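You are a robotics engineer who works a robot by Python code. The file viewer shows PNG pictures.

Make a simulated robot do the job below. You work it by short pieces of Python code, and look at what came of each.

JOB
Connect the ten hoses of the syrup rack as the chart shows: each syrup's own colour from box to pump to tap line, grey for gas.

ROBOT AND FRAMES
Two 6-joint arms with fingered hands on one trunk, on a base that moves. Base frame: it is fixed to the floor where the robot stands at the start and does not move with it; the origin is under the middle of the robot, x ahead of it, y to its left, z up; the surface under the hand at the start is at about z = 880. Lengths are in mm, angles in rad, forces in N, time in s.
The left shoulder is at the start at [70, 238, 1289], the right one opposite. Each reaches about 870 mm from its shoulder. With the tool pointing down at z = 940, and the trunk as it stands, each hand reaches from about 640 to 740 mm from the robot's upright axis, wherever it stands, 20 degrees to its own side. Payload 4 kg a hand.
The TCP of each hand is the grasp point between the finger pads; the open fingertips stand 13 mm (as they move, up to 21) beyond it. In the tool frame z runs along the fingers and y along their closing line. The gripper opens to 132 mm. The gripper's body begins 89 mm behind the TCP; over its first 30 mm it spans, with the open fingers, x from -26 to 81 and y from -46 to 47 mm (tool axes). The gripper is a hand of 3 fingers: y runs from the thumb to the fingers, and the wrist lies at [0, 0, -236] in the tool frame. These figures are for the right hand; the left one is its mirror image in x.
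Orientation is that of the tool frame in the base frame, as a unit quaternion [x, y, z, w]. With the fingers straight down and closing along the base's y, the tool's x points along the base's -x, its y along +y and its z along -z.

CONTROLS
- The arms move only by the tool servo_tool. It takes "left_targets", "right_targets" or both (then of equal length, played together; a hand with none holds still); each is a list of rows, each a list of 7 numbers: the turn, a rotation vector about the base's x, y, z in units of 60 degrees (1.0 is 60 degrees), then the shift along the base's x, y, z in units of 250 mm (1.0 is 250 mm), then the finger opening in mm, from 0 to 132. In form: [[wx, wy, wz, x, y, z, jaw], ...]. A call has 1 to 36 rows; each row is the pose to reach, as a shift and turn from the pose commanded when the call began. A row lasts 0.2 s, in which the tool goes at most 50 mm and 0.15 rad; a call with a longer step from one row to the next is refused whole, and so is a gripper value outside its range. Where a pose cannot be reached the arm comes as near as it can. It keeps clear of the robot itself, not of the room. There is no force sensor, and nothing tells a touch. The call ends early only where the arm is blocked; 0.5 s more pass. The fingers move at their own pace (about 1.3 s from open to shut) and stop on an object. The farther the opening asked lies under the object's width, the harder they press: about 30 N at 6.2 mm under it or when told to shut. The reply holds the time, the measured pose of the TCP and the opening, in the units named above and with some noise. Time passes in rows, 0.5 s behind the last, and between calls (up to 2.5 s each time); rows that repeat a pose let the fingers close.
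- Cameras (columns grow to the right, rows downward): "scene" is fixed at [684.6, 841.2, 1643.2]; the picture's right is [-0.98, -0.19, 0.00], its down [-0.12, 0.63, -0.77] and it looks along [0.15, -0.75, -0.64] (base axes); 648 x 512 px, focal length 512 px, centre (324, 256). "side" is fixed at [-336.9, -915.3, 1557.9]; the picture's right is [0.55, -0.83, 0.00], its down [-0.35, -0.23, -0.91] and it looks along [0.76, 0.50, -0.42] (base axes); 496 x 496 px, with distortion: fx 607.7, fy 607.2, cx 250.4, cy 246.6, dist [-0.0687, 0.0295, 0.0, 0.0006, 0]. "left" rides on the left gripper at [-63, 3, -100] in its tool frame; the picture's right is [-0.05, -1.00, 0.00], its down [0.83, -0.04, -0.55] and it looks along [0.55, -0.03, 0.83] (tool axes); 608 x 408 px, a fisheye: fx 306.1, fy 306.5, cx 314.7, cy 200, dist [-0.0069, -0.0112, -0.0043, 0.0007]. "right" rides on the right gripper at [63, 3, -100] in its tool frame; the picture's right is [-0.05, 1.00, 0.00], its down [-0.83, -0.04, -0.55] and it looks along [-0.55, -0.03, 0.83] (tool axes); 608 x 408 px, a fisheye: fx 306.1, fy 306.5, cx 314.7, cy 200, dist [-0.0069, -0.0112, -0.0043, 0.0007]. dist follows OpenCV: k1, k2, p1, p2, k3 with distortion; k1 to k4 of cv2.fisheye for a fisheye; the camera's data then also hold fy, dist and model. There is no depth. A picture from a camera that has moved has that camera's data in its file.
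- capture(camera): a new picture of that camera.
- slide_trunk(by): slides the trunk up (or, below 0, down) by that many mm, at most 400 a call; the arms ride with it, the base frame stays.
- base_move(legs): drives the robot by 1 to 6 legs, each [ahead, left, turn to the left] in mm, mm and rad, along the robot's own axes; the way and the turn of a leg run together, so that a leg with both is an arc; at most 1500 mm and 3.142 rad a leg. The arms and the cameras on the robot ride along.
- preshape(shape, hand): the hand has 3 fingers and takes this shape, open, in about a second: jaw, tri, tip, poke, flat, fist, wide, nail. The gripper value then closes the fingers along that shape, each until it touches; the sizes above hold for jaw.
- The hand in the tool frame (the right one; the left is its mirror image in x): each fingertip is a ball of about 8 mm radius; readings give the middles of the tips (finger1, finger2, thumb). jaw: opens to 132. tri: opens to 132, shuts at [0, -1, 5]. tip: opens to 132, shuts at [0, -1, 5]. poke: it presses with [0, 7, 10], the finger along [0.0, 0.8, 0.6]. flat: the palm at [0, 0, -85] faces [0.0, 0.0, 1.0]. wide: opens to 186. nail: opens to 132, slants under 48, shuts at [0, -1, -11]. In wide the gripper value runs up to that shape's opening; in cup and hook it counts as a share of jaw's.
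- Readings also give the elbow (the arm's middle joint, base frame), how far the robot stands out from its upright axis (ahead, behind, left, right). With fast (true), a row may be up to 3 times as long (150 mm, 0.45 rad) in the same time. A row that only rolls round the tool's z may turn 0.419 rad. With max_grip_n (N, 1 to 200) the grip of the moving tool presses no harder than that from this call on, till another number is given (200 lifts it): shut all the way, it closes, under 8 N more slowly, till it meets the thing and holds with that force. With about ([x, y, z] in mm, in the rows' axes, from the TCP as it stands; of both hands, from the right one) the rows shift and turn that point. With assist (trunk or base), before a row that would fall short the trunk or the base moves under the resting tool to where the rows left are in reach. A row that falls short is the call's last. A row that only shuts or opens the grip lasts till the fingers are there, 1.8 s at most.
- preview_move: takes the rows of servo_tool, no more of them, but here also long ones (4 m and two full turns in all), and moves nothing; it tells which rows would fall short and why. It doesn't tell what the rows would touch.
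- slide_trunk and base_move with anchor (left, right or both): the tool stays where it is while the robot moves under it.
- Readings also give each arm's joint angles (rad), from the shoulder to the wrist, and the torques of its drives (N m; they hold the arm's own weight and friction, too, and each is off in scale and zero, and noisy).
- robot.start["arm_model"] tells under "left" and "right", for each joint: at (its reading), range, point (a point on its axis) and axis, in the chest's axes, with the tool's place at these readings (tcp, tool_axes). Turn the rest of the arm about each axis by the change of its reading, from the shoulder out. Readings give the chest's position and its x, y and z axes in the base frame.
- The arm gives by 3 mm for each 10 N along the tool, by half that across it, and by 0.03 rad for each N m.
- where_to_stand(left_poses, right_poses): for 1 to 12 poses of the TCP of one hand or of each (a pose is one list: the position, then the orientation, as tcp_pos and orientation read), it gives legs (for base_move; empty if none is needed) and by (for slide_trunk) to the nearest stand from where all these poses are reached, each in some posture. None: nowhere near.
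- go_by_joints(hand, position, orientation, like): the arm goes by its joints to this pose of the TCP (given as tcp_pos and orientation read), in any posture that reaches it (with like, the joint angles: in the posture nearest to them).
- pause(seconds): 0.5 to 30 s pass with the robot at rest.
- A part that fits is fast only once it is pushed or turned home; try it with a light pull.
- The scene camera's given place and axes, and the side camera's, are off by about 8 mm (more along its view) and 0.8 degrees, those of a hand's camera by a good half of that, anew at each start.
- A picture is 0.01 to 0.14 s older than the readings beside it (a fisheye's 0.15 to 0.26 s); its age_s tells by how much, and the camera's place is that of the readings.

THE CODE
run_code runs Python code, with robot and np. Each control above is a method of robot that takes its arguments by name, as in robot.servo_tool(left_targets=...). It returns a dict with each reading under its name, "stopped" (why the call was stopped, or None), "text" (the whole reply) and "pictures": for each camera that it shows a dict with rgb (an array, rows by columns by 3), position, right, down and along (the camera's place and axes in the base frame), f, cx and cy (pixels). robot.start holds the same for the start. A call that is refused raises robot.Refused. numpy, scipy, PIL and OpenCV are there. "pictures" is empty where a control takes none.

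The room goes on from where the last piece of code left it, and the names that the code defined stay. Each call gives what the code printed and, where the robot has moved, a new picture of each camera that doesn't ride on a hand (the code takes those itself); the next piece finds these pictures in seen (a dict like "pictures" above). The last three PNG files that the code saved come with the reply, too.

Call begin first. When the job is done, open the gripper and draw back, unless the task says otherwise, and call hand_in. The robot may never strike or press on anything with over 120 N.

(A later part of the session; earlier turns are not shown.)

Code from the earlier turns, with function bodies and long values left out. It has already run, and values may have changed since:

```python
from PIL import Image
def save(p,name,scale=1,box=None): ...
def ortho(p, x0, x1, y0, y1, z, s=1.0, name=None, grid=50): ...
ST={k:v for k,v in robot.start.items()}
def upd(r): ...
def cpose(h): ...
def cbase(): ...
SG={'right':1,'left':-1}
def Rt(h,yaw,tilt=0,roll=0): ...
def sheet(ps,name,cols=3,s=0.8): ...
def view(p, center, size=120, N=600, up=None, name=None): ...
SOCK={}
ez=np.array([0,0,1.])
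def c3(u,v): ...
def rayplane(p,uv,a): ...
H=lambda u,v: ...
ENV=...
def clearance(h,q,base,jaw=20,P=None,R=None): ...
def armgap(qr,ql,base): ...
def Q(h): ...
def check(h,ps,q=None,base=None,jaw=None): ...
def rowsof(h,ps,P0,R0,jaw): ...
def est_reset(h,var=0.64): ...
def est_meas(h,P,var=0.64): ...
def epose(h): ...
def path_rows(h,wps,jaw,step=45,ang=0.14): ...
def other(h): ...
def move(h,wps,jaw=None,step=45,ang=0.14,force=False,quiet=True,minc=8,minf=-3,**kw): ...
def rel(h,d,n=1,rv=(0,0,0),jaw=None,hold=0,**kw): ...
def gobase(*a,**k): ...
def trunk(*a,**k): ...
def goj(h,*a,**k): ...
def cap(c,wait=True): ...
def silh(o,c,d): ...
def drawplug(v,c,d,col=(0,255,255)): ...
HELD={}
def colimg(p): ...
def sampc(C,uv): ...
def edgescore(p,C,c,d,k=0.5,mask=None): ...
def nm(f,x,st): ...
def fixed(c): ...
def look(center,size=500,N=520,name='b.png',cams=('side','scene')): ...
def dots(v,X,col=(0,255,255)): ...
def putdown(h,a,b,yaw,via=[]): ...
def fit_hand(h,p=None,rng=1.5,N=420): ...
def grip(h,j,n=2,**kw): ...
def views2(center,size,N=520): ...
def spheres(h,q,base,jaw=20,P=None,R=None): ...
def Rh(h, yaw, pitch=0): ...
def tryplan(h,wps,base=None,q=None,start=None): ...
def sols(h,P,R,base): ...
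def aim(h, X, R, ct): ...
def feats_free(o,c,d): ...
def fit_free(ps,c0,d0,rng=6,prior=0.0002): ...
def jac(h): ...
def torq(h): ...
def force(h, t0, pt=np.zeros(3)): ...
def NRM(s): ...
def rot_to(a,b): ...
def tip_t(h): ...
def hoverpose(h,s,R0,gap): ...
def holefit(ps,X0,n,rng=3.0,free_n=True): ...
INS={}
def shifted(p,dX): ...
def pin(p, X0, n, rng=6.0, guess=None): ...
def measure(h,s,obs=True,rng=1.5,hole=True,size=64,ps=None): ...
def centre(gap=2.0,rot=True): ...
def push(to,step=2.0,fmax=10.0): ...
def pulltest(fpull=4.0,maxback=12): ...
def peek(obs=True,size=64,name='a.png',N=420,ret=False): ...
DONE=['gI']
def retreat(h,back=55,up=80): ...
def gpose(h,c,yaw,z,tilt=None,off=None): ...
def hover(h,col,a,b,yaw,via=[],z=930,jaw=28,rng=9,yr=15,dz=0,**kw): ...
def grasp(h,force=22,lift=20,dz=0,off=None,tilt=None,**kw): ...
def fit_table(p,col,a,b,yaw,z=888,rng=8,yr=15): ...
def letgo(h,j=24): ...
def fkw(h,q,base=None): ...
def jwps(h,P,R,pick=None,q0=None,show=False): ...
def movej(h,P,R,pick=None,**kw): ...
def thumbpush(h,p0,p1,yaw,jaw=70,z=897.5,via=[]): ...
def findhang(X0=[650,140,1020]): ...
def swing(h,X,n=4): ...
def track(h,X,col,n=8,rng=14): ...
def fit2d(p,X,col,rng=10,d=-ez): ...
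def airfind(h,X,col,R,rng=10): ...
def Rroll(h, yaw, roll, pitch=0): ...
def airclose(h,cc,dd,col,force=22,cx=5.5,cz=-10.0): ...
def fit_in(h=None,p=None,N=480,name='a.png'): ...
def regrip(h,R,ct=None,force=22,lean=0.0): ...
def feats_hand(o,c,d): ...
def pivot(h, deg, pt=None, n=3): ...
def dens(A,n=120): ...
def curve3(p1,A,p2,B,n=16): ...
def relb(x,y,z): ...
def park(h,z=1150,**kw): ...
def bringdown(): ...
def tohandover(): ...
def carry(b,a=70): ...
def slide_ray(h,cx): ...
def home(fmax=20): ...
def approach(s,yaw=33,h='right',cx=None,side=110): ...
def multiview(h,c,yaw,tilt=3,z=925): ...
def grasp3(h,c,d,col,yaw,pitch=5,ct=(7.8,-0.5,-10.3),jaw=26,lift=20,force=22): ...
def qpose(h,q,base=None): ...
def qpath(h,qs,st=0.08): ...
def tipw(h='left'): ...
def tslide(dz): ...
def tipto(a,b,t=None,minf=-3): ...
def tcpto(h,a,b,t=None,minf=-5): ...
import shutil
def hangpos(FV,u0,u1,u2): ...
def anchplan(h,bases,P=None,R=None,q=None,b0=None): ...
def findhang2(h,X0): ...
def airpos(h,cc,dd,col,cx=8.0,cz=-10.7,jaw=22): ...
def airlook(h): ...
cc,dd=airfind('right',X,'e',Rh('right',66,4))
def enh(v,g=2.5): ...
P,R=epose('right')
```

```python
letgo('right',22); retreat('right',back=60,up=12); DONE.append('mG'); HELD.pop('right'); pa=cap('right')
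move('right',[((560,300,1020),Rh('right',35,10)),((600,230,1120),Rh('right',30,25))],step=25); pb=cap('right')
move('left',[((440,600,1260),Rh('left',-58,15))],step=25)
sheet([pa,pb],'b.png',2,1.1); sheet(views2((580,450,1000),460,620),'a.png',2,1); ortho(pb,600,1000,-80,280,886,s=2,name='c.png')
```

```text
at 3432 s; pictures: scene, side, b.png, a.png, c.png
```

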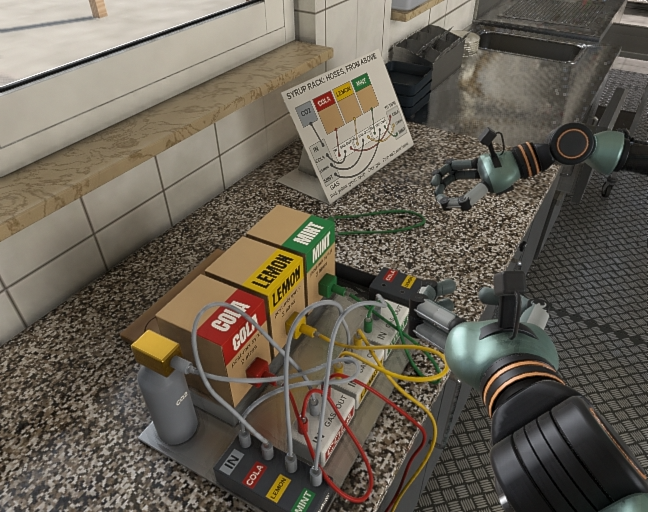

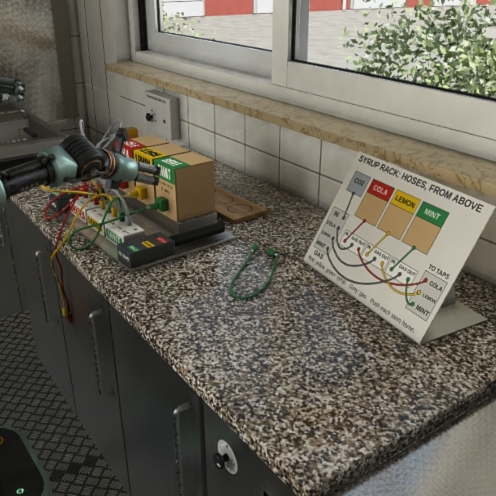

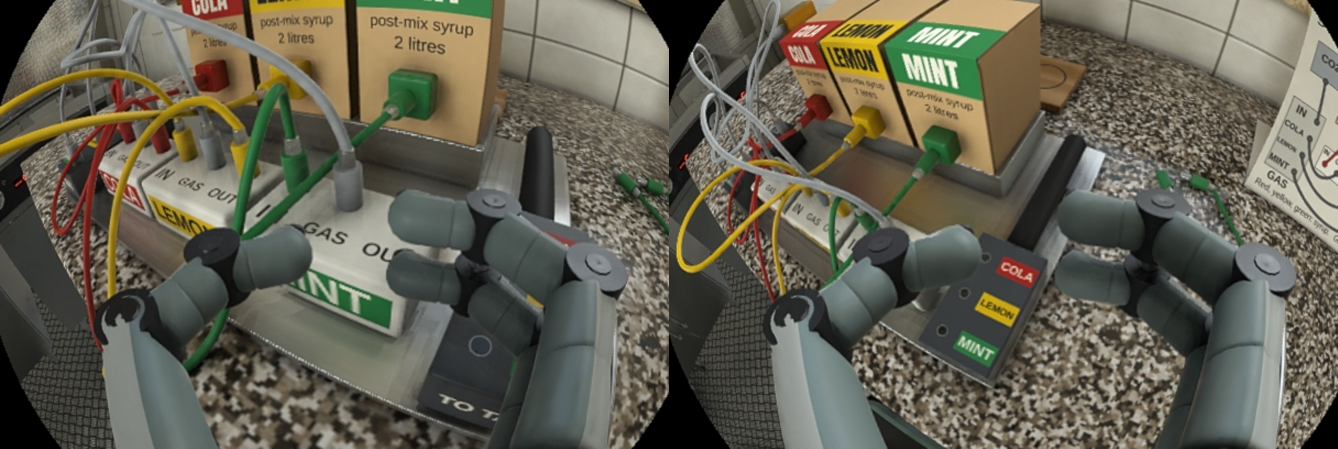

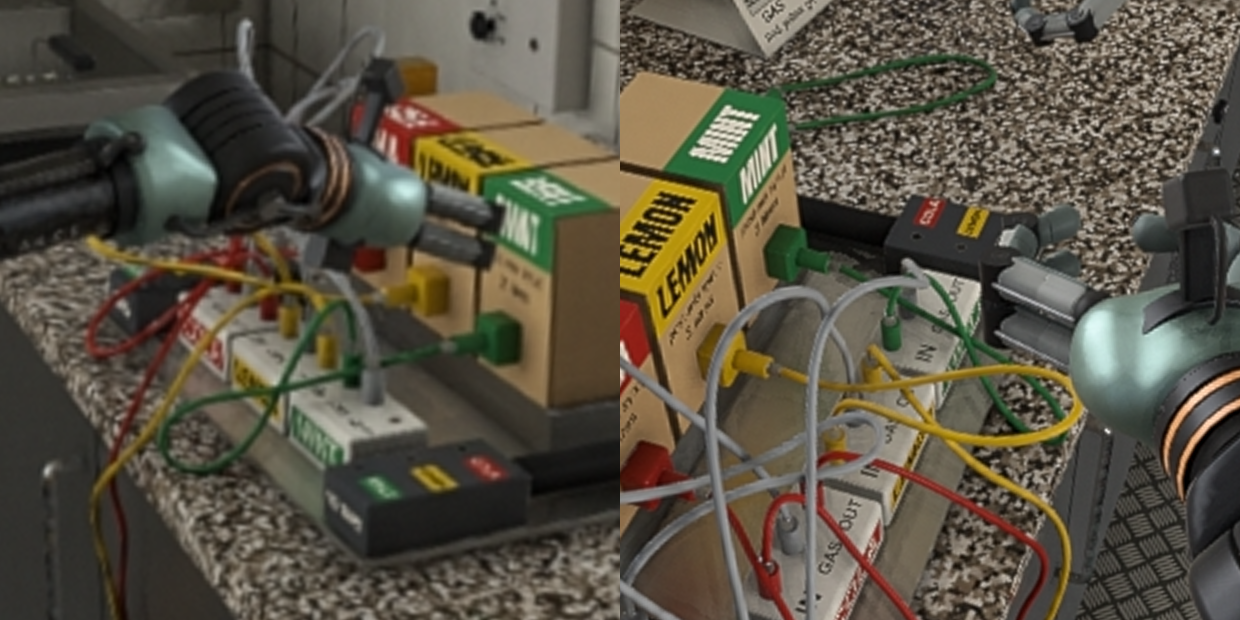

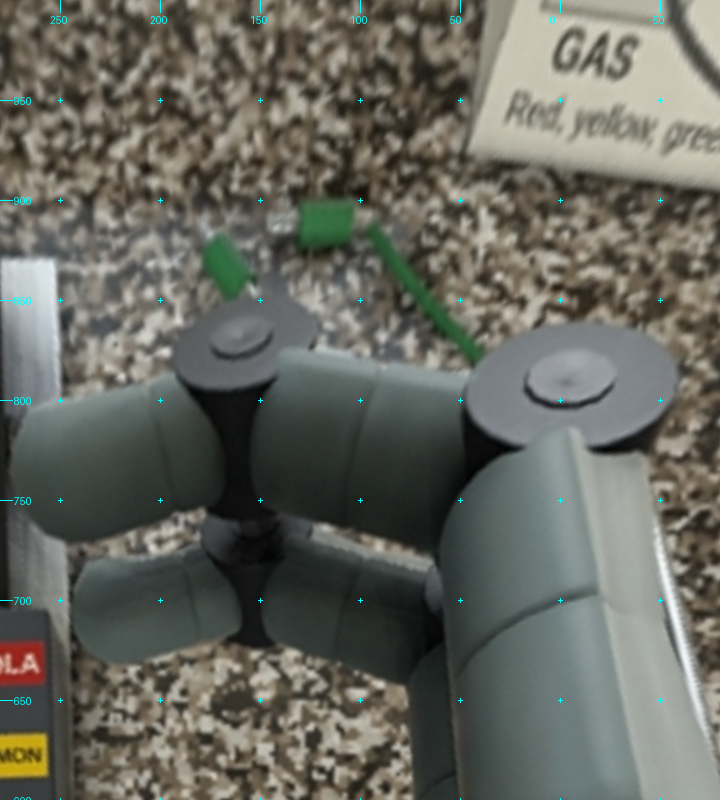

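```python
ENV['loops']=([560,480,930],[740,730,1195]); ENV['loops2']=([460,380,900],[640,730,1040])
move('left',[((450,620,1360),Rh('left',-55,10))],step=25)
for bb,tz in ((150,1380),(200,1380),(200,1350),(120,1400)):
    print(bb,tz)
    for z in (878,935):
        G,R=gpose('right',np.array([887,115,888.]),90,z); sols('right',G,R,[158,bb,0.42,tz])
print(np.round(Q('right'),2).tolist(),np.round(Q('left'),2).tolist())
```

```text
Traceback (most recent call last):
  File "code338", line 2, in <module>
    move('left',[((450,620,1360),Rh('left',-55,10))],step=25)
    ~~~~^^^^^^^^^^^^^^^^^^^^^^^^^^^^^^^^^^^^^^^^^^^^^^^^^^^^^
  File "code28", line 24, in move
    if mm<0.0: raise Exception(f'path out of reach: margin {mm} at {j}/{len(ps)} q {np.round(q,2).tolist()}')
               ^^^^^^^^^^^^^^^^^^^^^^^^^^^^^^^^^^^^^^^^^^^^^^^^^^^^^^^^^^^^^^^^^^^^^^^^^^^^^^^^^^^^^^^^^^^^^^
Exception: path out of reach: margin -9 at 1/5 q [-0.59, 1.22, 0.0, 2.54, 1.47, -0.19, 0.98]
at 3432 s; pictures: none, as the robot has not moved
```

```python
move('right',[((600,200,1200),Rh('right',25,25))],step=25)
gobase(60,150,0)
movej('left',relb(560,120,1380),Rh('left',-30,0),pick=lambda q:q[5]<0)
for bb,tz in ((150,1380),(200,1380),(200,1350),(120,1400)):
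    print(bb,tz)
    for z in (878,935):
        G,R=gpose('right',np.array([887,115,888.]),90,z); sols('right',G,R,[158,bb,0.42,tz])
print(np.round(Q('right'),2).tolist(),np.round(Q('left'),2).tolist())
```

```text
base [ 61.3 151.1] 0.001 1489
150 1380
right [0.88, 0.19, 0.0, 0.67, 0.17, -1.54, -2.87] 0.13 [(85.9, 'chart', 'cam'), (56.0, 'chart', 'finger')]
200 1380
right [0.89, 0.25, 0.0, 0.44, 0.21, -1.35, -2.97] 0.04 [(57.6, 'chart', 'cam'), (0.2, 'counter', 'finger')]
right [0.81, 0.28, 0.0, 0.77, 0.24, -1.59, -2.92] 0.09 [(85.9, 'chart', 'cam'), (56.0, 'chart', 'finger')]
200 1350
right [0.83, 0.27, 0.0, 0.65, 0.23, -1.49, -2.94] 0.07 [(57.6, 'chart', 'cam'), (0.2, 'counter', 'finger')]
right [0.81, 0.29, 0.0, 0.87, 0.25, -1.68, -2.9] 0.1 [(85.9, 'chart', 'cam'), (56.0, 'chart', 'finger')]
120 1400
right [0.99, 0.13, 0.0, 0.42, 0.13, -1.39, -2.85] 0.15 [(85.9, 'chart', 'cam'), (56.0, 'chart', 'finger')]
[-0.31, 0.96, 0.0, 2.16, 0.82, -0.48, 1.65] [0.05, 0.02, 0.0, 2.34, 0.67, -0.93, 1.15]
at 3440 s; pictures: scene, side
```

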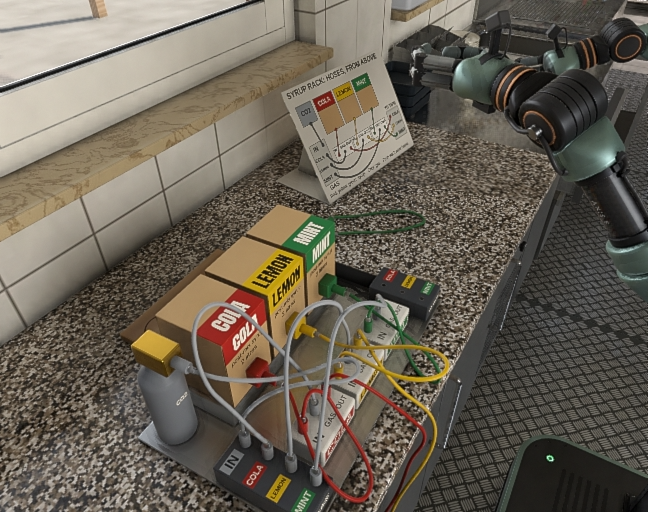

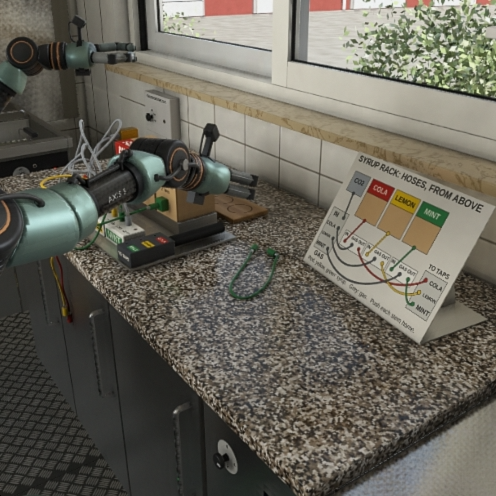

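```python
G,R=gpose('right',np.array([740,-40,888.]),35,1060)
movej('right',relb(600,-260,1090),Rt('right',20,10),pick=lambda q:q[5]<0,jaw=26)
gobase(146,150,0.6); trunk(1400)
print(cpose('right')[0],cpose('left')[0])
G,R=gpose('right',np.array([887,115,888.]),85,985); tryplan('right',[(G,R)])
move('right',[(G,R)],step=25); trunk(1365)
p1=cap('right'); ortho(p1,800,980,20,220,888,s=4,name='a.png'); print(cpose('right')[0],np.round(Q('right'),2).tolist())
```

```text
base [145.2 153.4] 0.6 1490
trunk 1402
[ 787.4  275.4 1003.6] [ 538.   566.1 1292.2]
right margin 0.21 jump 0.18 [0.68, 0.46, 0.0, 1.0, 0.4, -1.71, -2.69] [(97.6, 'boxes', 'hand'), (60.2, 'boxes', 'finger')]
trunk 1366
[885.9 109.6 949. ] [0.67, 0.46, 0.0, 1.03, 0.41, -1.72, -2.68]
at 3458 s; pictures: scene, side, a.png
```

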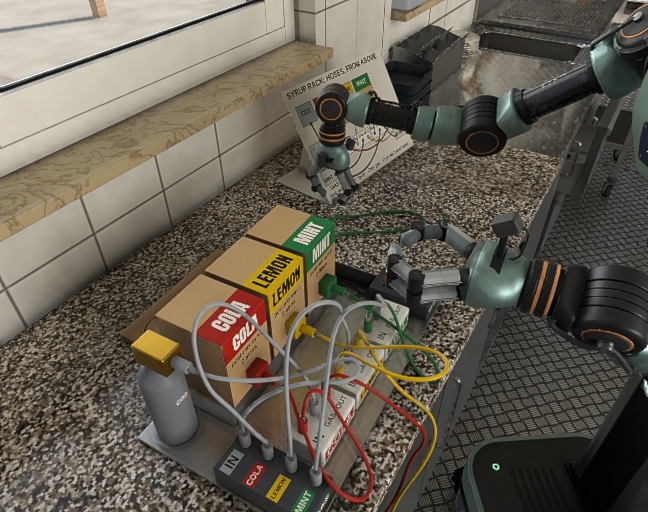

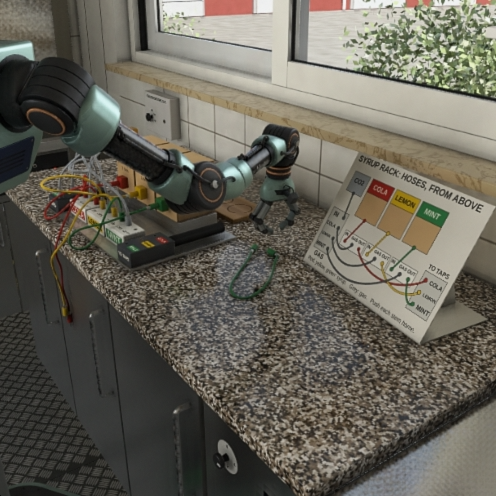

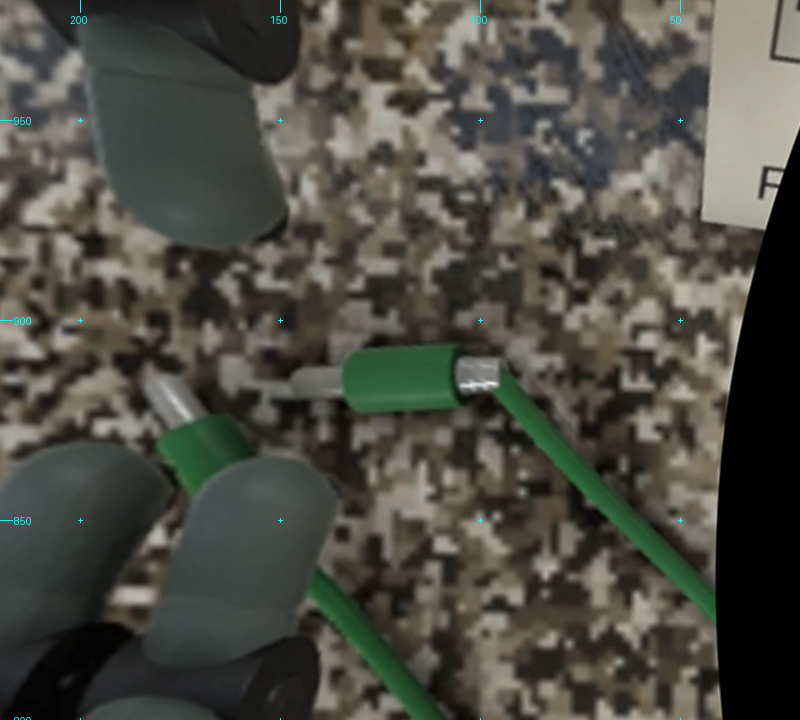

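```python
v=hover('right','g',885.5,119,92,rng=4,yr=8,jaw=25); save(v,'b.png')
im=grasp('right',dz=-2.8,off=7.5,minf=-8); Image.fromarray(im).save('a.png'); print(ST['right_finger_gap'],HELD)
```

```text
plug [886.3 117.5 888. ] yaw 92.8 score 0.74
plug [886.5 117.9 888. ] yaw 92.6 score 0.7
plug [886.1 117.1 888. ] yaw 92.8 score 0.73
corr [-0.2 -1.  -0.3] c_t [ -7.6   0.  -10.1]
right held c [ -7.7  -0.7 -10.1] yaw 3.5 pitch 2.9 shift [ 0.  -1.1  3.5  0.1] score 0.47 y [8.4, 13.4, -14.1]
7.8 {'right': (array([ -7.7,  -0.7, -10.1]), array([-1. ,  0.1,  0. ]), 'g')}
at 3466 s; pictures: scene, side, b.png, a.png
```

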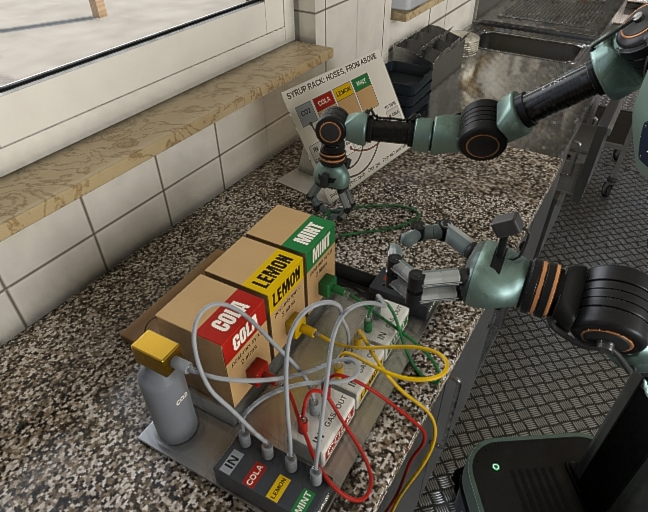

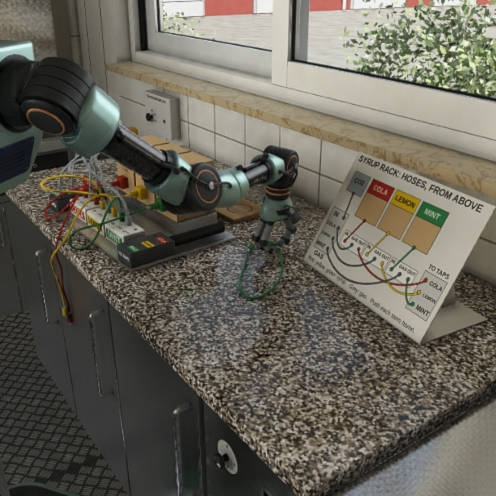

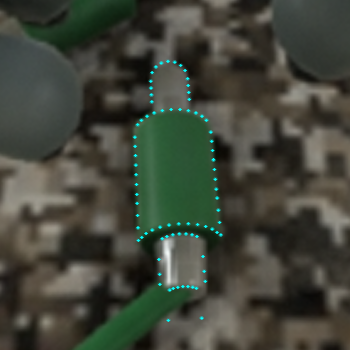

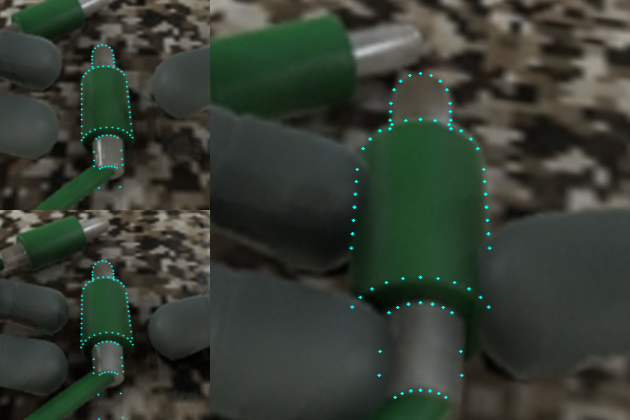

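```python
trunk(1491)
LW=[((850,110,1090),Rt('right',80,20)),((820,110,1170),Rt('right',68,52)),((790,105,1260),Rt('right',62,78)),((760,100,1360),Rt('right',62,90)),((720,110,1500),Rt('right',68,92))]
tryplan('right',LW)
move('right',LW[:1],step=20,ang=0.1)
anchplan('right',[(150,230,0.3)]); gobase(150,230,0.3,anchor='right')
tryplan('right',LW[1:]); move('right',LW[1:],step=20,ang=0.1); print(ST['right_finger_gap'])
anchplan('right',[(110,150,0)])
```

```text
trunk 1488
right margin -9 jump 8 [-0.31, 1.32, 0.0, 1.76, 1.92, -0.54, -2.4] [(148.0, 'chart', 'cam'), (104.1, 'chart', 'finger')]
[ 150.   230.     0.3 1489. ] 0.24 [0.68, 0.32, 0.0, 1.09, 0.59, -1.66, -2.76] [(194.4, 'chart', 'cam'), (140.2, 'chart', 'finger')]
base [151.7 230.2] 0.304 1488
right margin -9 jump 11 [-0.23, 1.28, 0.0, 1.9, 2.88, -0.46, -3.27] [(205.8, 'chart', 'cam'), (153.5, 'chart', 'finger')]
Traceback (most recent call last):
  File "code342", line 6, in <module>
    tryplan('right',LW[1:]); move('right',LW[1:],step=20,ang=0.1); print(ST['right_finger_gap'])
                             ~~~~^^^^^^^^^^^^^^^^^^^^^^^^^^^^^^^^
  File "code28", line 24, in move
    if mm<0.0: raise Exception(f'path out of reach: margin {mm} at {j}/{len(ps)} q {np.round(q,2).tolist()}')
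               ^^^^^^^^^^^^^^^^^^^^^^^^^^^^^^^^^^^^^^^^^^^^^^^^^^^^^^^^^^^^^^^^^^^^^^^^^^^^^^^^^^^^^^^^^^^^^^
Exception: path out of reach: margin -9 at 16/25 q [-0.33, 1.43, 0.0, 1.93, 3.36, -0.46, -3.66]
at 3474 s; pictures: scene, side
```

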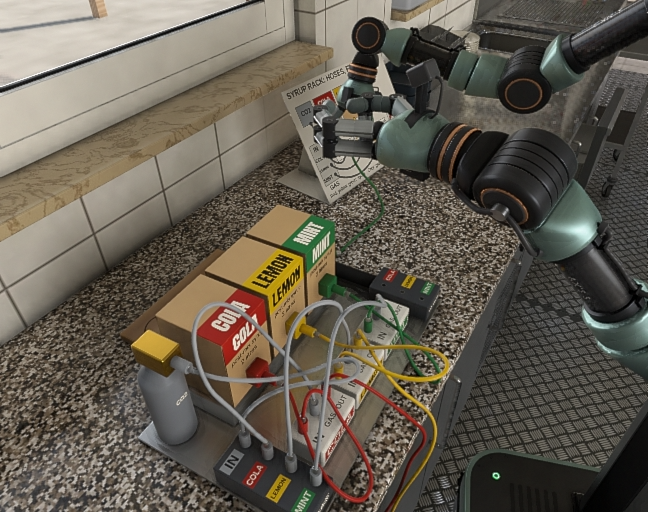

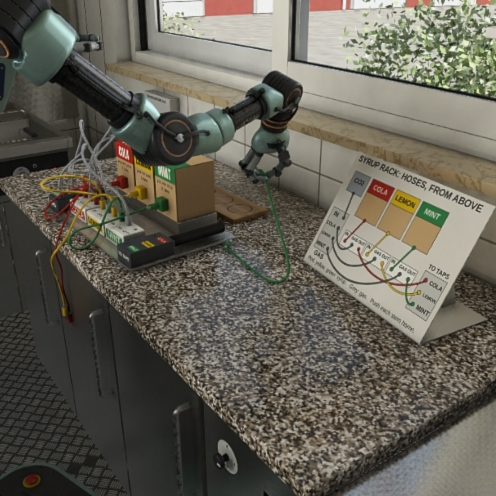

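```python
move('right',[((815,100,1120),Rt('right',58,30))],step=20,ang=0.1)
anchplan('right',[(170,190,0.0)]); gobase(170,190,0,anchor='right')
LW=[((790,100,1180),Rt('right',50,55)),((760,100,1270),Rt('right',48,78)),((730,105,1370),Rt('right',52,90)),((690,130,1500),Rt('right',62,92))]
tryplan('right',LW); move('right',LW,step=20,ang=0.1); print(ST['right_finger_gap'])
gobase(110,150,0,anchor='right')
move('right',[((650,150,1530),Rt('right',70,92))],step=12,ang=0.05)
movej('left',np.array([560,270,1040.]),Rh('left',-55,5),pick=lambda q:q[5]<0,jaw=30)
upd(robot.pause(seconds=30)); upd(robot.pause(seconds=12)); FV=findhang()
```

```text
[ 170.  190.    0. 1488.] 0.29 [0.6, -0.11, 0.0, 1.32, 0.33, -1.61, -2.46] [(263.9, 'chart', 'cam'), (187.9, 'chart', 'finger')]
base [166.2 190. ] 0.006 1489
right margin 0.32 jump 0.12 [0.48, 0.22, 0.0, 2.2, 1.3, -1.21, -1.94] [(250.0, 'counter', 'upper'), (201.5, 'chart', 'finger')]
7.8
base [112.9 152.3] -0.007 1488
Traceback (most recent call last):
  File "code343", line 7, in <module>
    movej('left',np.array([560,270,1040.]),Rh('left',-55,5),pick=lambda q:q[5]<0,jaw=30)
    ~~~~~^^^^^^^^^^^^^^^^^^^^^^^^^^^^^^^^^^^^^^^^^^^^^^^^^^^^^^^^^^^^^^^^^^^^^^^^^^^^^^^
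  File "code84", line 16, in movej
    W,q1=jwps(h,P,R,pick); kw.setdefault('minc',25); kw.setdefault('minf',25); r=move(h,W,**kw)
                                                                                 ~~~~^^^^^^^^^^
  File "code28", line 25, in move
    if cl[0][0]<minc or cl[1][0]<minf: raise Exception(f'clearance {cl}')
                                       ^^^^^^^^^^^^^^^^^^^^^^^^^^^^^^^^^^
Exception: clearance [(-26.4, 'loops2', 'hand'), (-15.9, 'loops2', 'finger')]
at 3491 s; pictures: scene, side
```

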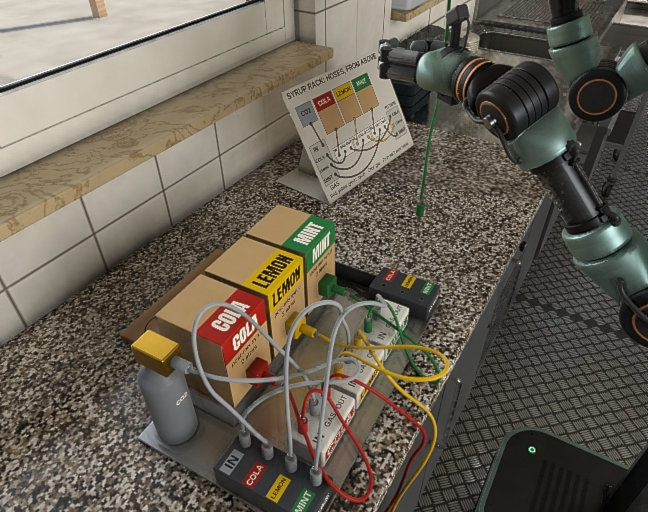

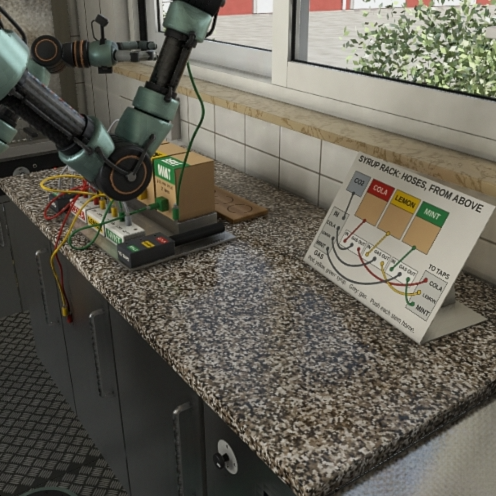

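```python
def handpts(h,P,R,jaw):
    L=[]; w=jaw/2+8; s=SG[h]
    for x,sy in((12,1),(-12,1),(0,-1)):
        ch=np.array([(w,-11.5,8.3),(w+22,-14,9.5),(w+30,-28,10),(max(50,w+33),-42,11),(38,-70,11),(25,-95,12)])
        for i in range(len(ch)-1):
            for t in np.linspace(0,1,4): y,z,r=ch[i]+(ch[i+1]-ch[i])*t; L.append((P+R@np.array([x,sy*y,z]),r,'f' if sy>0 else 't'))
    for y in(-12,12):
        for z in(-113,-132): L.append((P+R@np.array([-40*s,y,z]),9,'under'))
    for y in(-21,21): L.append((P+R@np.array([0,y,-114]),27,'palm'))
    for z,r in((-190,40),(-150,36),(-236,55)): L.append((P+R@np.array([0,0,z]),r,'wrist'))
    return L
def portclear(h,s,yaw,pitch,plugged,jaw=10,depth=16,cx=8.7):
    R=Rh(h,yaw,pitch); c=SOCK[s]+[0,0,29-depth]; P=c-R@np.array([-cx*SG[h],-1,-10]); L=handpts(h,P,R,jaw); out={}
    for k in plugged:
        o=SOCK[k]; m=(99,'')
        for C,r,n in L:
            rr=np.linalg.norm(C[:2]-o[:2]); z=C[2]-o[2]
            d=min(np.hypot(max(rr-8,0),max(z-26,0)),np.hypot(max(rr-5,0),max(z-45,0)))-r; m=min(m,(round(d,1),n))
        out[k]=m
    for k in('pumps','taps','tray','pipe','counter','boxes','spouts'):
        lo,hi=map(np.array,ENV[k]); m=min((round(float(np.linalg.norm(np.maximum(0,np.maximum(lo-C,C-hi)))-r),1),n) for C,r,n in L)
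        if m[0]<8: out[k]=m
    print(h,s,yaw,pitch,{k:(float(v[0]),v[1]) for k,v in out.items() if v[0]<15})
for h in('right','left'):
    for yaw,pit in((22,3),(26,3),(26,7),(30,7),(30,11),(35,12)): portclear(h,'mO',yaw,pit,['mG','mI'])
for yaw in(0,10,20,30): portclear('left','tM',yaw,7,['mO'])
for yaw in(55,70): portclear('right','tM',yaw,3,['mO'])
for yaw in(110,120,130): portclear('right','tL',yaw,6,['mO','tM']); portclear('right','tC',yaw,6,['mO','tM','tL'])
```

```text
right mO 22 3 {'mG': (-1.5, 't'), 'pumps': (1.2, 'f'), 'taps': (5.4, 'f')}
right mO 26 3 {'mG': (0.9, 't'), 'pumps': (1.2, 'f'), 'taps': (4.2, 'under')}
right mO 26 7 {'mG': (0.2, 't'), 'pumps': (1.4, 'f'), 'taps': (5.6, 'under')}
right mO 30 7 {'mG': (2.6, 't'), 'pumps': (1.3, 'f'), 'taps': (1.3, 'under')}
right mO 30 11 {'mG': (1.9, 't'), 'pumps': (1.5, 'f'), 'taps': (4.2, 'under')}
right mO 35 12 {'mG': (4.2, 't'), 'pumps': (1.6, 'f'), 'taps': (1.3, 'under')}
left mO 22 3 {'mG': (-0.7, 'f'), 'pumps': (0.4, 'f'), 'taps': (7.8, 'palm')}
left mO 26 3 {'mG': (1.5, 'f'), 'pumps': (0.4, 'f'), 'taps': (5.1, 'under')}
left mO 26 7 {'mG': (1.7, 'f'), 'pumps': (0.7, 'f'), 'taps': (6.5, 'under')}
left mO 30 7 {'mG': (3.6, 'f'), 'pumps': (0.7, 'f'), 'taps': (2.3, 'under')}
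left mO 30 11 {'mG': (2.4, 'f'), 'pumps': (1.0, 'f'), 'taps': (5.0, 'under')}
left mO 35 12 {'mG': (4.1, 'f'), 'pumps': (1.1, 'f'), 'taps': (2.0, 'under')}
left tM 0 7 {'pumps': (2.3, 'f'), 'taps': (1.6, 'f')}
left tM 10 7 {'taps': (1.6, 'f')}
left tM 20 7 {'taps': (1.4, 'f')}
left tM 30 7 {'taps': (1.3, 'f')}
right tM 55 3 {'taps': (0.4, 'f')}
right tM 70 3 {'taps': (0.4, 'f')}
right tL 110 6 {'tM': (-1.4, 't'), 'taps': (0.6, 'f')}
right tC 110 6 {'tL': (-1.4, 't'), 'taps': (1.3, 'f')}
right tL 120 6 {'tM': (4.5, 't'), 'taps': (0.6, 'f')}
right tC 120 6 {'tL': (4.5, 't'), 'taps': (1.3, 'f')}
right tL 130 6 {'tM': (10.3, 't'), 'taps': (0.9, 'f')}
right tC 130 6 {'tL': (10.3, 't'), 'taps': (1.3, 'f')}
at 3491 s; pictures: none, as the robot has not moved
```

```python
movej('left',np.array([585,250,1075.]),Rh('left',-60,5),pick=lambda q:q[5]<0,jaw=30,minc=0,minf=0)
upd(robot.pause(seconds=30)); upd(robot.pause(seconds=8)); FV=findhang([650,150,1030])
```

```text
Traceback (most recent call last):
  File "code345", line 1, in <module>
    movej('left',np.array([585,250,1075.]),Rh('left',-60,5),pick=lambda q:q[5]<0,jaw=30,minc=0,minf=0)
    ~~~~~^^^^^^^^^^^^^^^^^^^^^^^^^^^^^^^^^^^^^^^^^^^^^^^^^^^^^^^^^^^^^^^^^^^^^^^^^^^^^^^^^^^^^^^^^^^^^
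  File "code84", line 16, in movej
    W,q1=jwps(h,P,R,pick); kw.setdefault('minc',25); kw.setdefault('minf',25); r=move(h,W,**kw)
                                                                                 ~~~~^^^^^^^^^^
  File "code28", line 25, in move
    if cl[0][0]<minc or cl[1][0]<minf: raise Exception(f'clearance {cl}')
                                       ^^^^^^^^^^^^^^^^^^^^^^^^^^^^^^^^^^
Exception: clearance [(-6.3, 'loops2', 'fore'), (0.7, 'loops2', 'finger')]
at 3491 s; pictures: none, as the robot has not moved
```

```python
ENV['loops2']=([465,465,900],[640,730,1035])
W=[((600,260,1250),Rh('left',-50,5)),((600,225,1062),Rh('left',-52,5))]; tryplan('left',W)
move('left',W,jaw=30,minc=0,minf=0)
upd(robot.pause(seconds=30)); upd(robot.pause(seconds=5)); FV=findhang([650,150,1030])
```

```text
left margin 0.19 jump 0.19 [-0.2, 0.06, 0.0, 1.59, 1.67, -0.9, -0.16] [(11.1, 'loops2', 'fore'), (95.6, 'taps', 'finger')]
at 3532 s; pictures: scene, side, a.png
```

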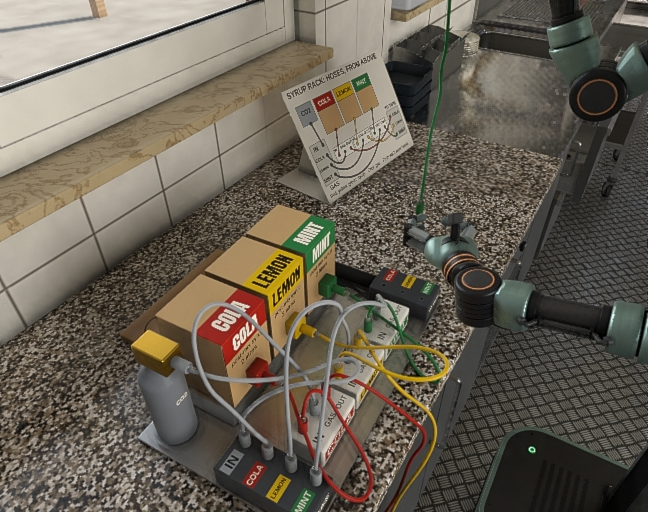

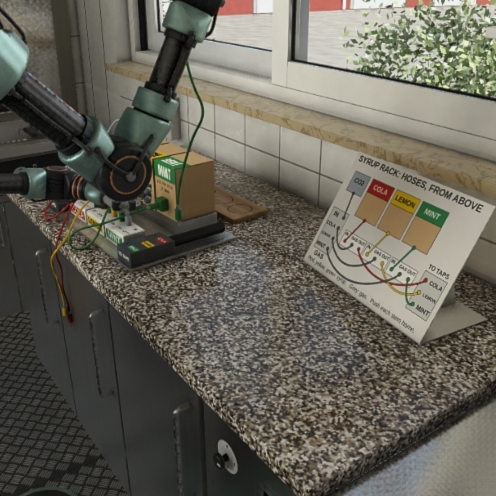

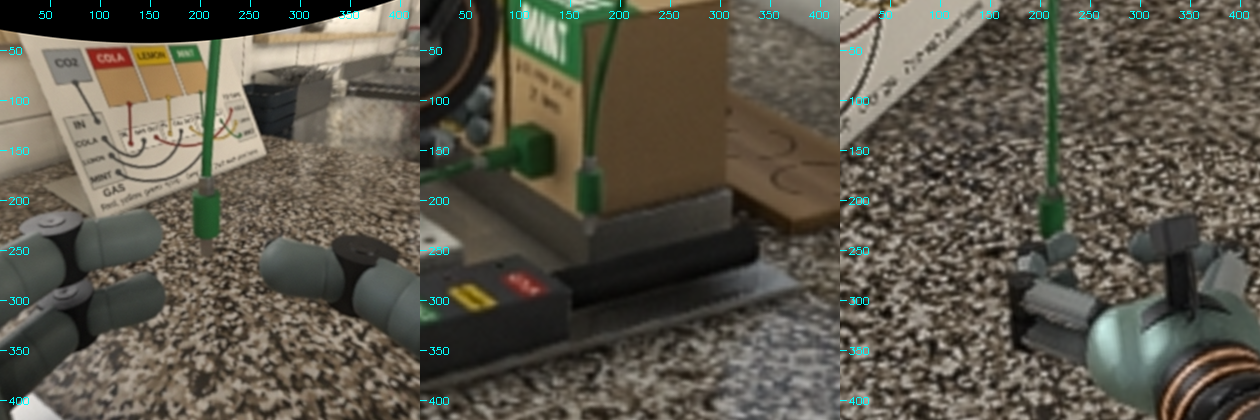

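```python
X=hangpos(FV,(207,215),(169,191),(212,217))
cc,dd=airfind('left',X,'g',Rh('left',-55,6))
vs=airpos('left',cc,dd,'g',cx=8.0,cz=-11.0)
```

```text
[ 643.8  164.2 1036.4] [ 642.2  163.9 1035.1]
left at [ 617.3  204.5 1031.2] err [1.5 2.9 3.3] 0.005 gap 28.4 q [-0.1, 0.02, 0.0, 1.41, 1.66, -0.95, -0.25] [(9.8, 'loops2', 'fore'), (62.4, 'taps', 'finger')]
Traceback (most recent call last):
  File "code347", line 2, in <module>
    cc,dd=airfind('left',X,'g',Rh('left',-55,6))
          ~~~~~~~^^^^^^^^^^^^^^^^^^^^^^^^^^^^^^^
  File "code93", line 13, in airfind
    move(h,[(aim(h,X,R,ctt),R)],step=20 if k<4 else 10); p=cap(h); uv,sc=fit2d(p,X,col,rng if k<2 else 3.75 if k<4 else 2.5); obs.append((p,uv))
    ~~~~^^^^^^^^^^^^^^^^^^^^^^^^^^^^^^^^^^^^^^^^^^^^^^^
  File "code28", line 25, in move
    if cl[0][0]<minc or cl[1][0]<minf: raise Exception(f'clearance {cl}')
                                       ^^^^^^^^^^^^^^^^^^^^^^^^^^^^^^^^^^
Exception: clearance [(-4.8, 'loops2', 'fore'), (53.8, 'pumps', 'finger')]
at 3537 s; pictures: scene, side
```

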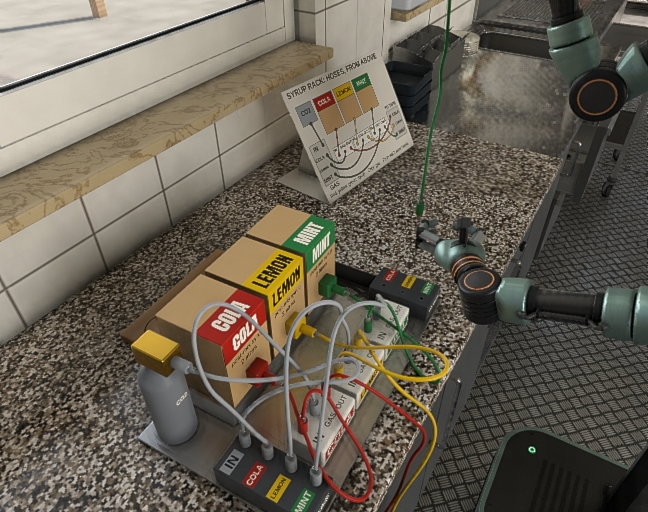

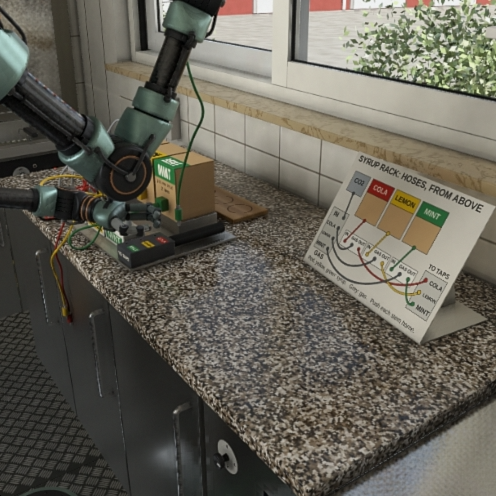

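```python
LOOPS2=ENV.pop('loops2')
cc,dd=airfind('left',X,'g',Rh('left',-50,6))
vs=airpos('left',cc,dd,'g',cx=8.0,cz=-11.0)
```

```text
X [ 644.   162.2 1035. ] [[-0.3, -0.1], [0.5, 1.1], [-0.4, 0.1], [-0.8, -0.3], [1.1, -1.2]] in tool [ 6.6  0.6 -7.8]
False [ 3.6 -1.9  0.8] [ 3.4 -1.5  1.1]
at 3551 s; pictures: scene, side, a.png, b.png
```

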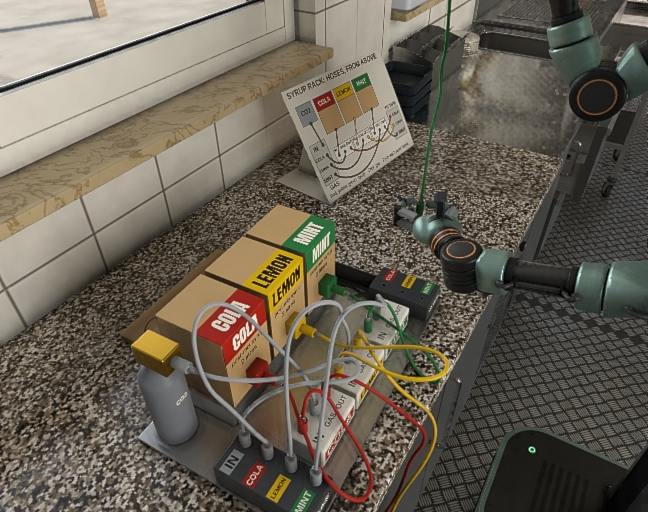

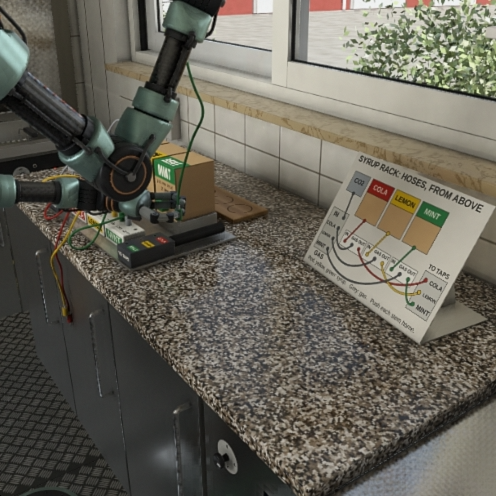

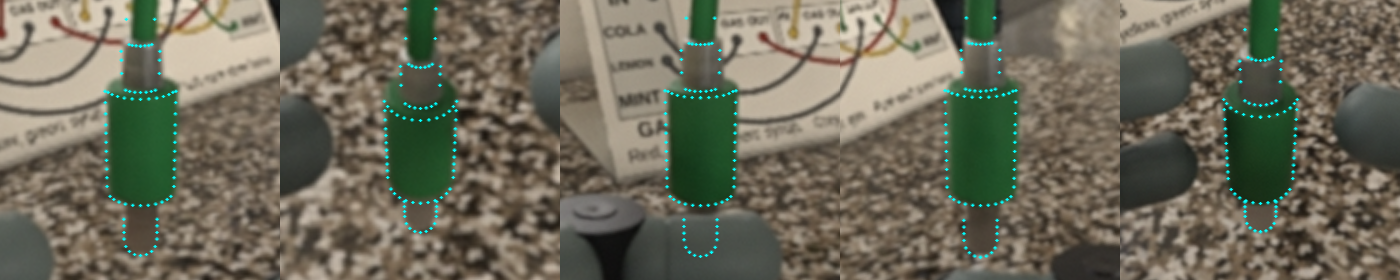

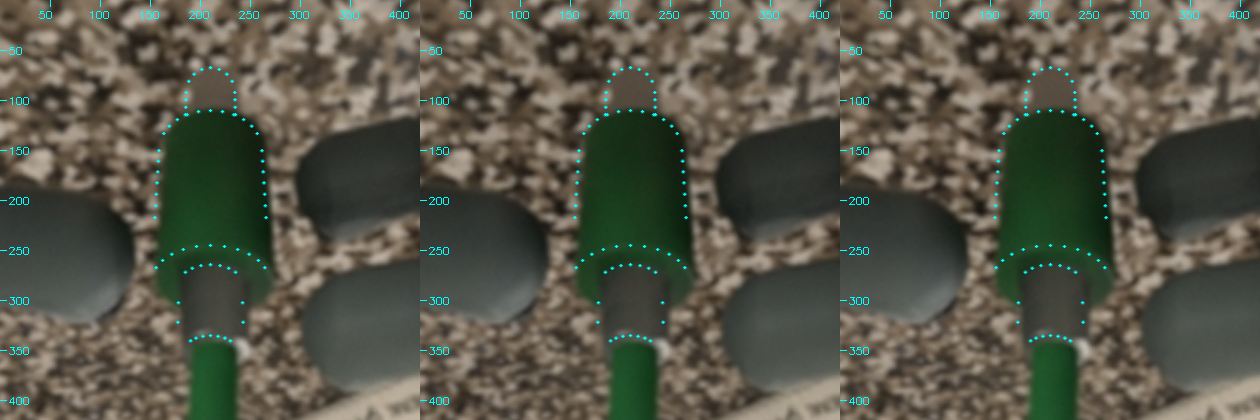

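```python
import inspect
grip('left',0,max_grip_n=5)
print(ST.keys() if isinstance(ST,dict) else type(ST))
print(fit_hand('left',rng=2))
print(HELD)
```

```text
dict_keys(['stopped', 'text', 'clock', 'left_tcp_pos', 'left_orientation', 'left_finger_gap', 'left_shape', 'left_fingertips', 'left_joint angles', 'left_joint torques', 'left_elbow', 'right_tcp_pos', 'right_orientation', 'right_finger_gap', 'right_shape', 'right_fingertips', 'right_joint angles', 'right_joint torques', 'right_elbow', 'trunk travel left (down, up)', 'robot x, y, heading', 'stands out', 'chest position', 'chest axes', 'pictures', 'arm_model', 'taken', "right joints allow a turn about the tool's z of", "left joints allow a turn about the tool's z of", 'right hand out of reach, approached as far as the arm can', 'cut short'])
left held c [  7.8  -1.2 -11.4] yaw -4.5 pitch 3.7 shift [-0.2 -0.4  4.3  2.6] score 0.44 y [10.4, 12.0, -15.4]
{'rgb': array([[[ 80,  65,  50],
        [ 76,  62,  47],
        [ 74,  60,  46],
        ...,
        [138, 128, 115],
        [140, 129, 117],
        [142, 131, 119]],

       [[ 77,  62,  48],
        [ 73,  59,  45],
        [ 71,  57,  43],
        ...,
        [143, 133, 120],
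        [144, 133, 121],
        [145, 134, 121]],

       [[ 73,  58,  45],
        [ 70,  56,  42],
        [ 68,  54,  41],
        ...,
        [148, 137, 125],
        [148, 137, 124],
        [148, 137, 124]],

       ...,

       [[107,  99,  91],
        [ 98,  91,  83],
        [ 90,  83,  75],
        ...,
        [ 64,  69,  64],
        [ 64,  69,  64],
        [ 65,  70,  64]],

       [[ 95,  88,  81],
        [ 89,  82,  75],
        [ 82,  75,  68],
        ...,
        [ 64,  68,  63],
        [ 64,  69,  63],
        [ 64,  70,  64]],

       [[ 86,  80,  73],
        [ 80,  74,  67],
        [ 75,  68,  62],
        ...,
        [ 64,  68,  63],
        [ 64,  69,  63],
        [ 64,  69,  63]]], shape=(420, 420, 3), dtype=uint8), 'position': array([ -58.,    4., -104.]), 'right': array([ 0.1,  1. , -0. ]), 'down': array([-0.8,  0.1,  0.6]), 'along': array([ 0.6, -0. ,  0.8]), 'f': np.float64(982.4578658072404), 'cx': 210.0, 'cy': 210.0}
{'right': (array([ -7.7,  -0.7, -10.1]), array([-1. ,  0.1,  0. ]), 'g'), 'left': (array([  7.8,  -1.2, -11.4]), array([ 1. , -0.1,  0.1]), 'g')}
at 3553 s; pictures: scene, side
```

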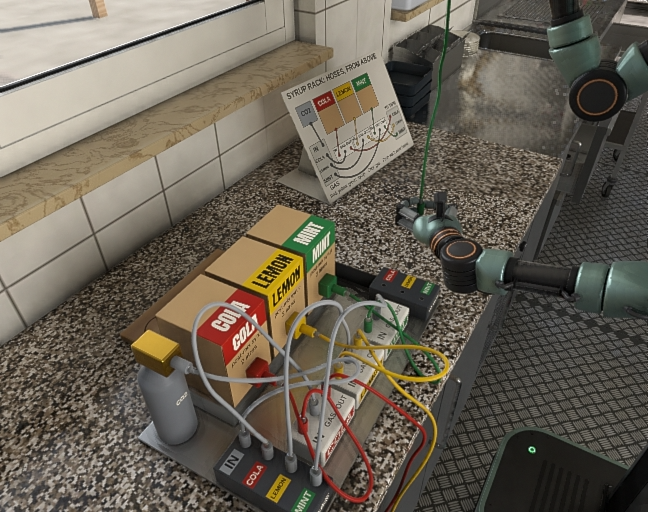

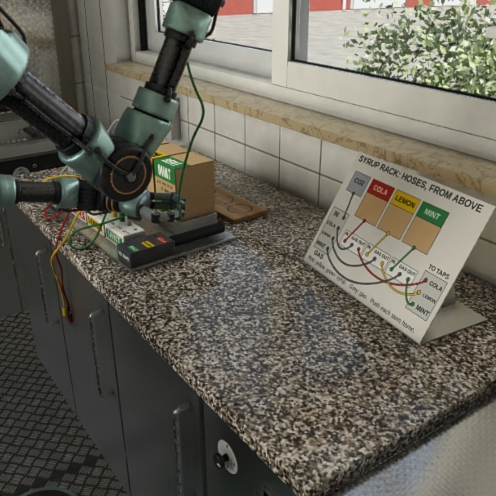

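```python
print(ST['left_finger_gap'])
grip('left',0,max_grip_n=22)
print(ST['left_finger_gap'])
v=fit_hand('left',rng=2); save(v['rgb'],'a.png') if False else None
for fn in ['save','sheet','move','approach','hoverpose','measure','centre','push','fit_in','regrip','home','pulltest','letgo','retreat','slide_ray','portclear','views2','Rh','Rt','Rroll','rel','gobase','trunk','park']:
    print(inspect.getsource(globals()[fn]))
```

```text
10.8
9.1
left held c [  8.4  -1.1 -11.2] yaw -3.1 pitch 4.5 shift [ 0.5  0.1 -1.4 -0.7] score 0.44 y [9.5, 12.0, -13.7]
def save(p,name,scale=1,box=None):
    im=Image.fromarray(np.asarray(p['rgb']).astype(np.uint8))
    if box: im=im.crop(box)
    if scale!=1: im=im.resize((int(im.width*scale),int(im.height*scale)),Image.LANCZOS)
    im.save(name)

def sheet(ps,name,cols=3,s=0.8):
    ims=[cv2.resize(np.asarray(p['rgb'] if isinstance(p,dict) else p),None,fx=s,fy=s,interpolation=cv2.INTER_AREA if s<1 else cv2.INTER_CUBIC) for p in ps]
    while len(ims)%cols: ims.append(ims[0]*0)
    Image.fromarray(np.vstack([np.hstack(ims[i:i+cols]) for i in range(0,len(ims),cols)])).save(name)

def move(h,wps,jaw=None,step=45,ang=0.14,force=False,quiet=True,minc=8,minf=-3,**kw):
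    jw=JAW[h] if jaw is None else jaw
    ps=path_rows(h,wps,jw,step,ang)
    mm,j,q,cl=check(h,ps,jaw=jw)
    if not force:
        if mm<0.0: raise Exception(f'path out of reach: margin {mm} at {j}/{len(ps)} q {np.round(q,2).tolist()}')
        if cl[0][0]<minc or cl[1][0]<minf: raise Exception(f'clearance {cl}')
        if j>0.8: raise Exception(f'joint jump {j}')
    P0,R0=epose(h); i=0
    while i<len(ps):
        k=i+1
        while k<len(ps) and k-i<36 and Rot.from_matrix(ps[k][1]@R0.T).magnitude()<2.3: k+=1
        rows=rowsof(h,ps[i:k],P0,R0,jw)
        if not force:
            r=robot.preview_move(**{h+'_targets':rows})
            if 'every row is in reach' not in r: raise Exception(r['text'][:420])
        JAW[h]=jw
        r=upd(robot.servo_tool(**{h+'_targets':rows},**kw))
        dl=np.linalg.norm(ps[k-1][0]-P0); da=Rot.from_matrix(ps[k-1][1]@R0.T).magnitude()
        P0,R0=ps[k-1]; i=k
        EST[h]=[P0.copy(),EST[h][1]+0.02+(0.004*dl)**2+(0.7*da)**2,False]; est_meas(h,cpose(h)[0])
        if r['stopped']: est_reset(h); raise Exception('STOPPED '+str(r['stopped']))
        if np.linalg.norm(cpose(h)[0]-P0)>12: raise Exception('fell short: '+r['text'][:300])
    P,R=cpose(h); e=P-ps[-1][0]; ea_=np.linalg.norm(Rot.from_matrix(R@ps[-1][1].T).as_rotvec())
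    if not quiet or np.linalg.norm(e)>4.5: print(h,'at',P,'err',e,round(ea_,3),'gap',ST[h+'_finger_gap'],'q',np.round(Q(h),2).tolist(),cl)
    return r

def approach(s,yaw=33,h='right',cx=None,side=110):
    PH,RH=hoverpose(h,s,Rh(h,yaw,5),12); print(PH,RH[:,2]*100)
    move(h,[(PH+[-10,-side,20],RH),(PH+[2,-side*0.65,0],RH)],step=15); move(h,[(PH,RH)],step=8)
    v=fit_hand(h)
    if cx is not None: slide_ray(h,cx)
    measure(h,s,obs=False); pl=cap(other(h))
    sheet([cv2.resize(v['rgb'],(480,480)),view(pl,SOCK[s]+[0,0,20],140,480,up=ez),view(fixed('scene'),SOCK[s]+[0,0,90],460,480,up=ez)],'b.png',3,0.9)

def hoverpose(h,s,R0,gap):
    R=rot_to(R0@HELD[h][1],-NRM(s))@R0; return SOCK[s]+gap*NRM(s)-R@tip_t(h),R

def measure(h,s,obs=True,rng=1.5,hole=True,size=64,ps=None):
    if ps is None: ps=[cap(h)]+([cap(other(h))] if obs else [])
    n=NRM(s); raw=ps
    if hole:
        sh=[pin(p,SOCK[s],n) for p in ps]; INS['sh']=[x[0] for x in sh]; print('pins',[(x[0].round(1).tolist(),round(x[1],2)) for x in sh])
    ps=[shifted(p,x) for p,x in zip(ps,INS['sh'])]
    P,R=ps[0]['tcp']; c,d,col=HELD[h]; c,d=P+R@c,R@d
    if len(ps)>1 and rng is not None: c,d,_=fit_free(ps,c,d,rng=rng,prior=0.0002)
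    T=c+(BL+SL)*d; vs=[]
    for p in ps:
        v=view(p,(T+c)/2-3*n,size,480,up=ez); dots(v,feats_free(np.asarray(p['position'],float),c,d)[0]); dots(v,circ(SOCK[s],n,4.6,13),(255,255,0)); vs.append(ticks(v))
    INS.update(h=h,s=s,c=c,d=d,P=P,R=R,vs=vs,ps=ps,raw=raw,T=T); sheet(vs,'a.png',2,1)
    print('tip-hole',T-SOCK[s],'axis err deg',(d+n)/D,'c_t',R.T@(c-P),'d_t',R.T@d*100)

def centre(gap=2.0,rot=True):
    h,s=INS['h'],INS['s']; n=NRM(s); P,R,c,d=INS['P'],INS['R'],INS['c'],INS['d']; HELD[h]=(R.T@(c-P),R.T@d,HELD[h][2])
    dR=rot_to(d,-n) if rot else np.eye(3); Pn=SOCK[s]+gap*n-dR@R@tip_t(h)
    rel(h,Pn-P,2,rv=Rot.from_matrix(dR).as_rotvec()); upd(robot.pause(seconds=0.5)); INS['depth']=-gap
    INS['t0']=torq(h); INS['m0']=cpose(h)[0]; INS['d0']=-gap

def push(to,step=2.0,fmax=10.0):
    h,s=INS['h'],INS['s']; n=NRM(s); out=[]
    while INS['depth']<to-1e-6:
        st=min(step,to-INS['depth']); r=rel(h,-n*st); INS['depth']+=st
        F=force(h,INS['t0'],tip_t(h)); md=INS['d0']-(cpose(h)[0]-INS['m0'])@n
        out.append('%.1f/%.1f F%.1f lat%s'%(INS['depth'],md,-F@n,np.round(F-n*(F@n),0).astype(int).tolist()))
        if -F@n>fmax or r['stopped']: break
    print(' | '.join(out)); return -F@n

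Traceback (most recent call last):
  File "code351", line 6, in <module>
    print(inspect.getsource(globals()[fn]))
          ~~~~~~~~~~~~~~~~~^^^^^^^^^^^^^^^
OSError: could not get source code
at 3555 s; pictures: scene, side
```

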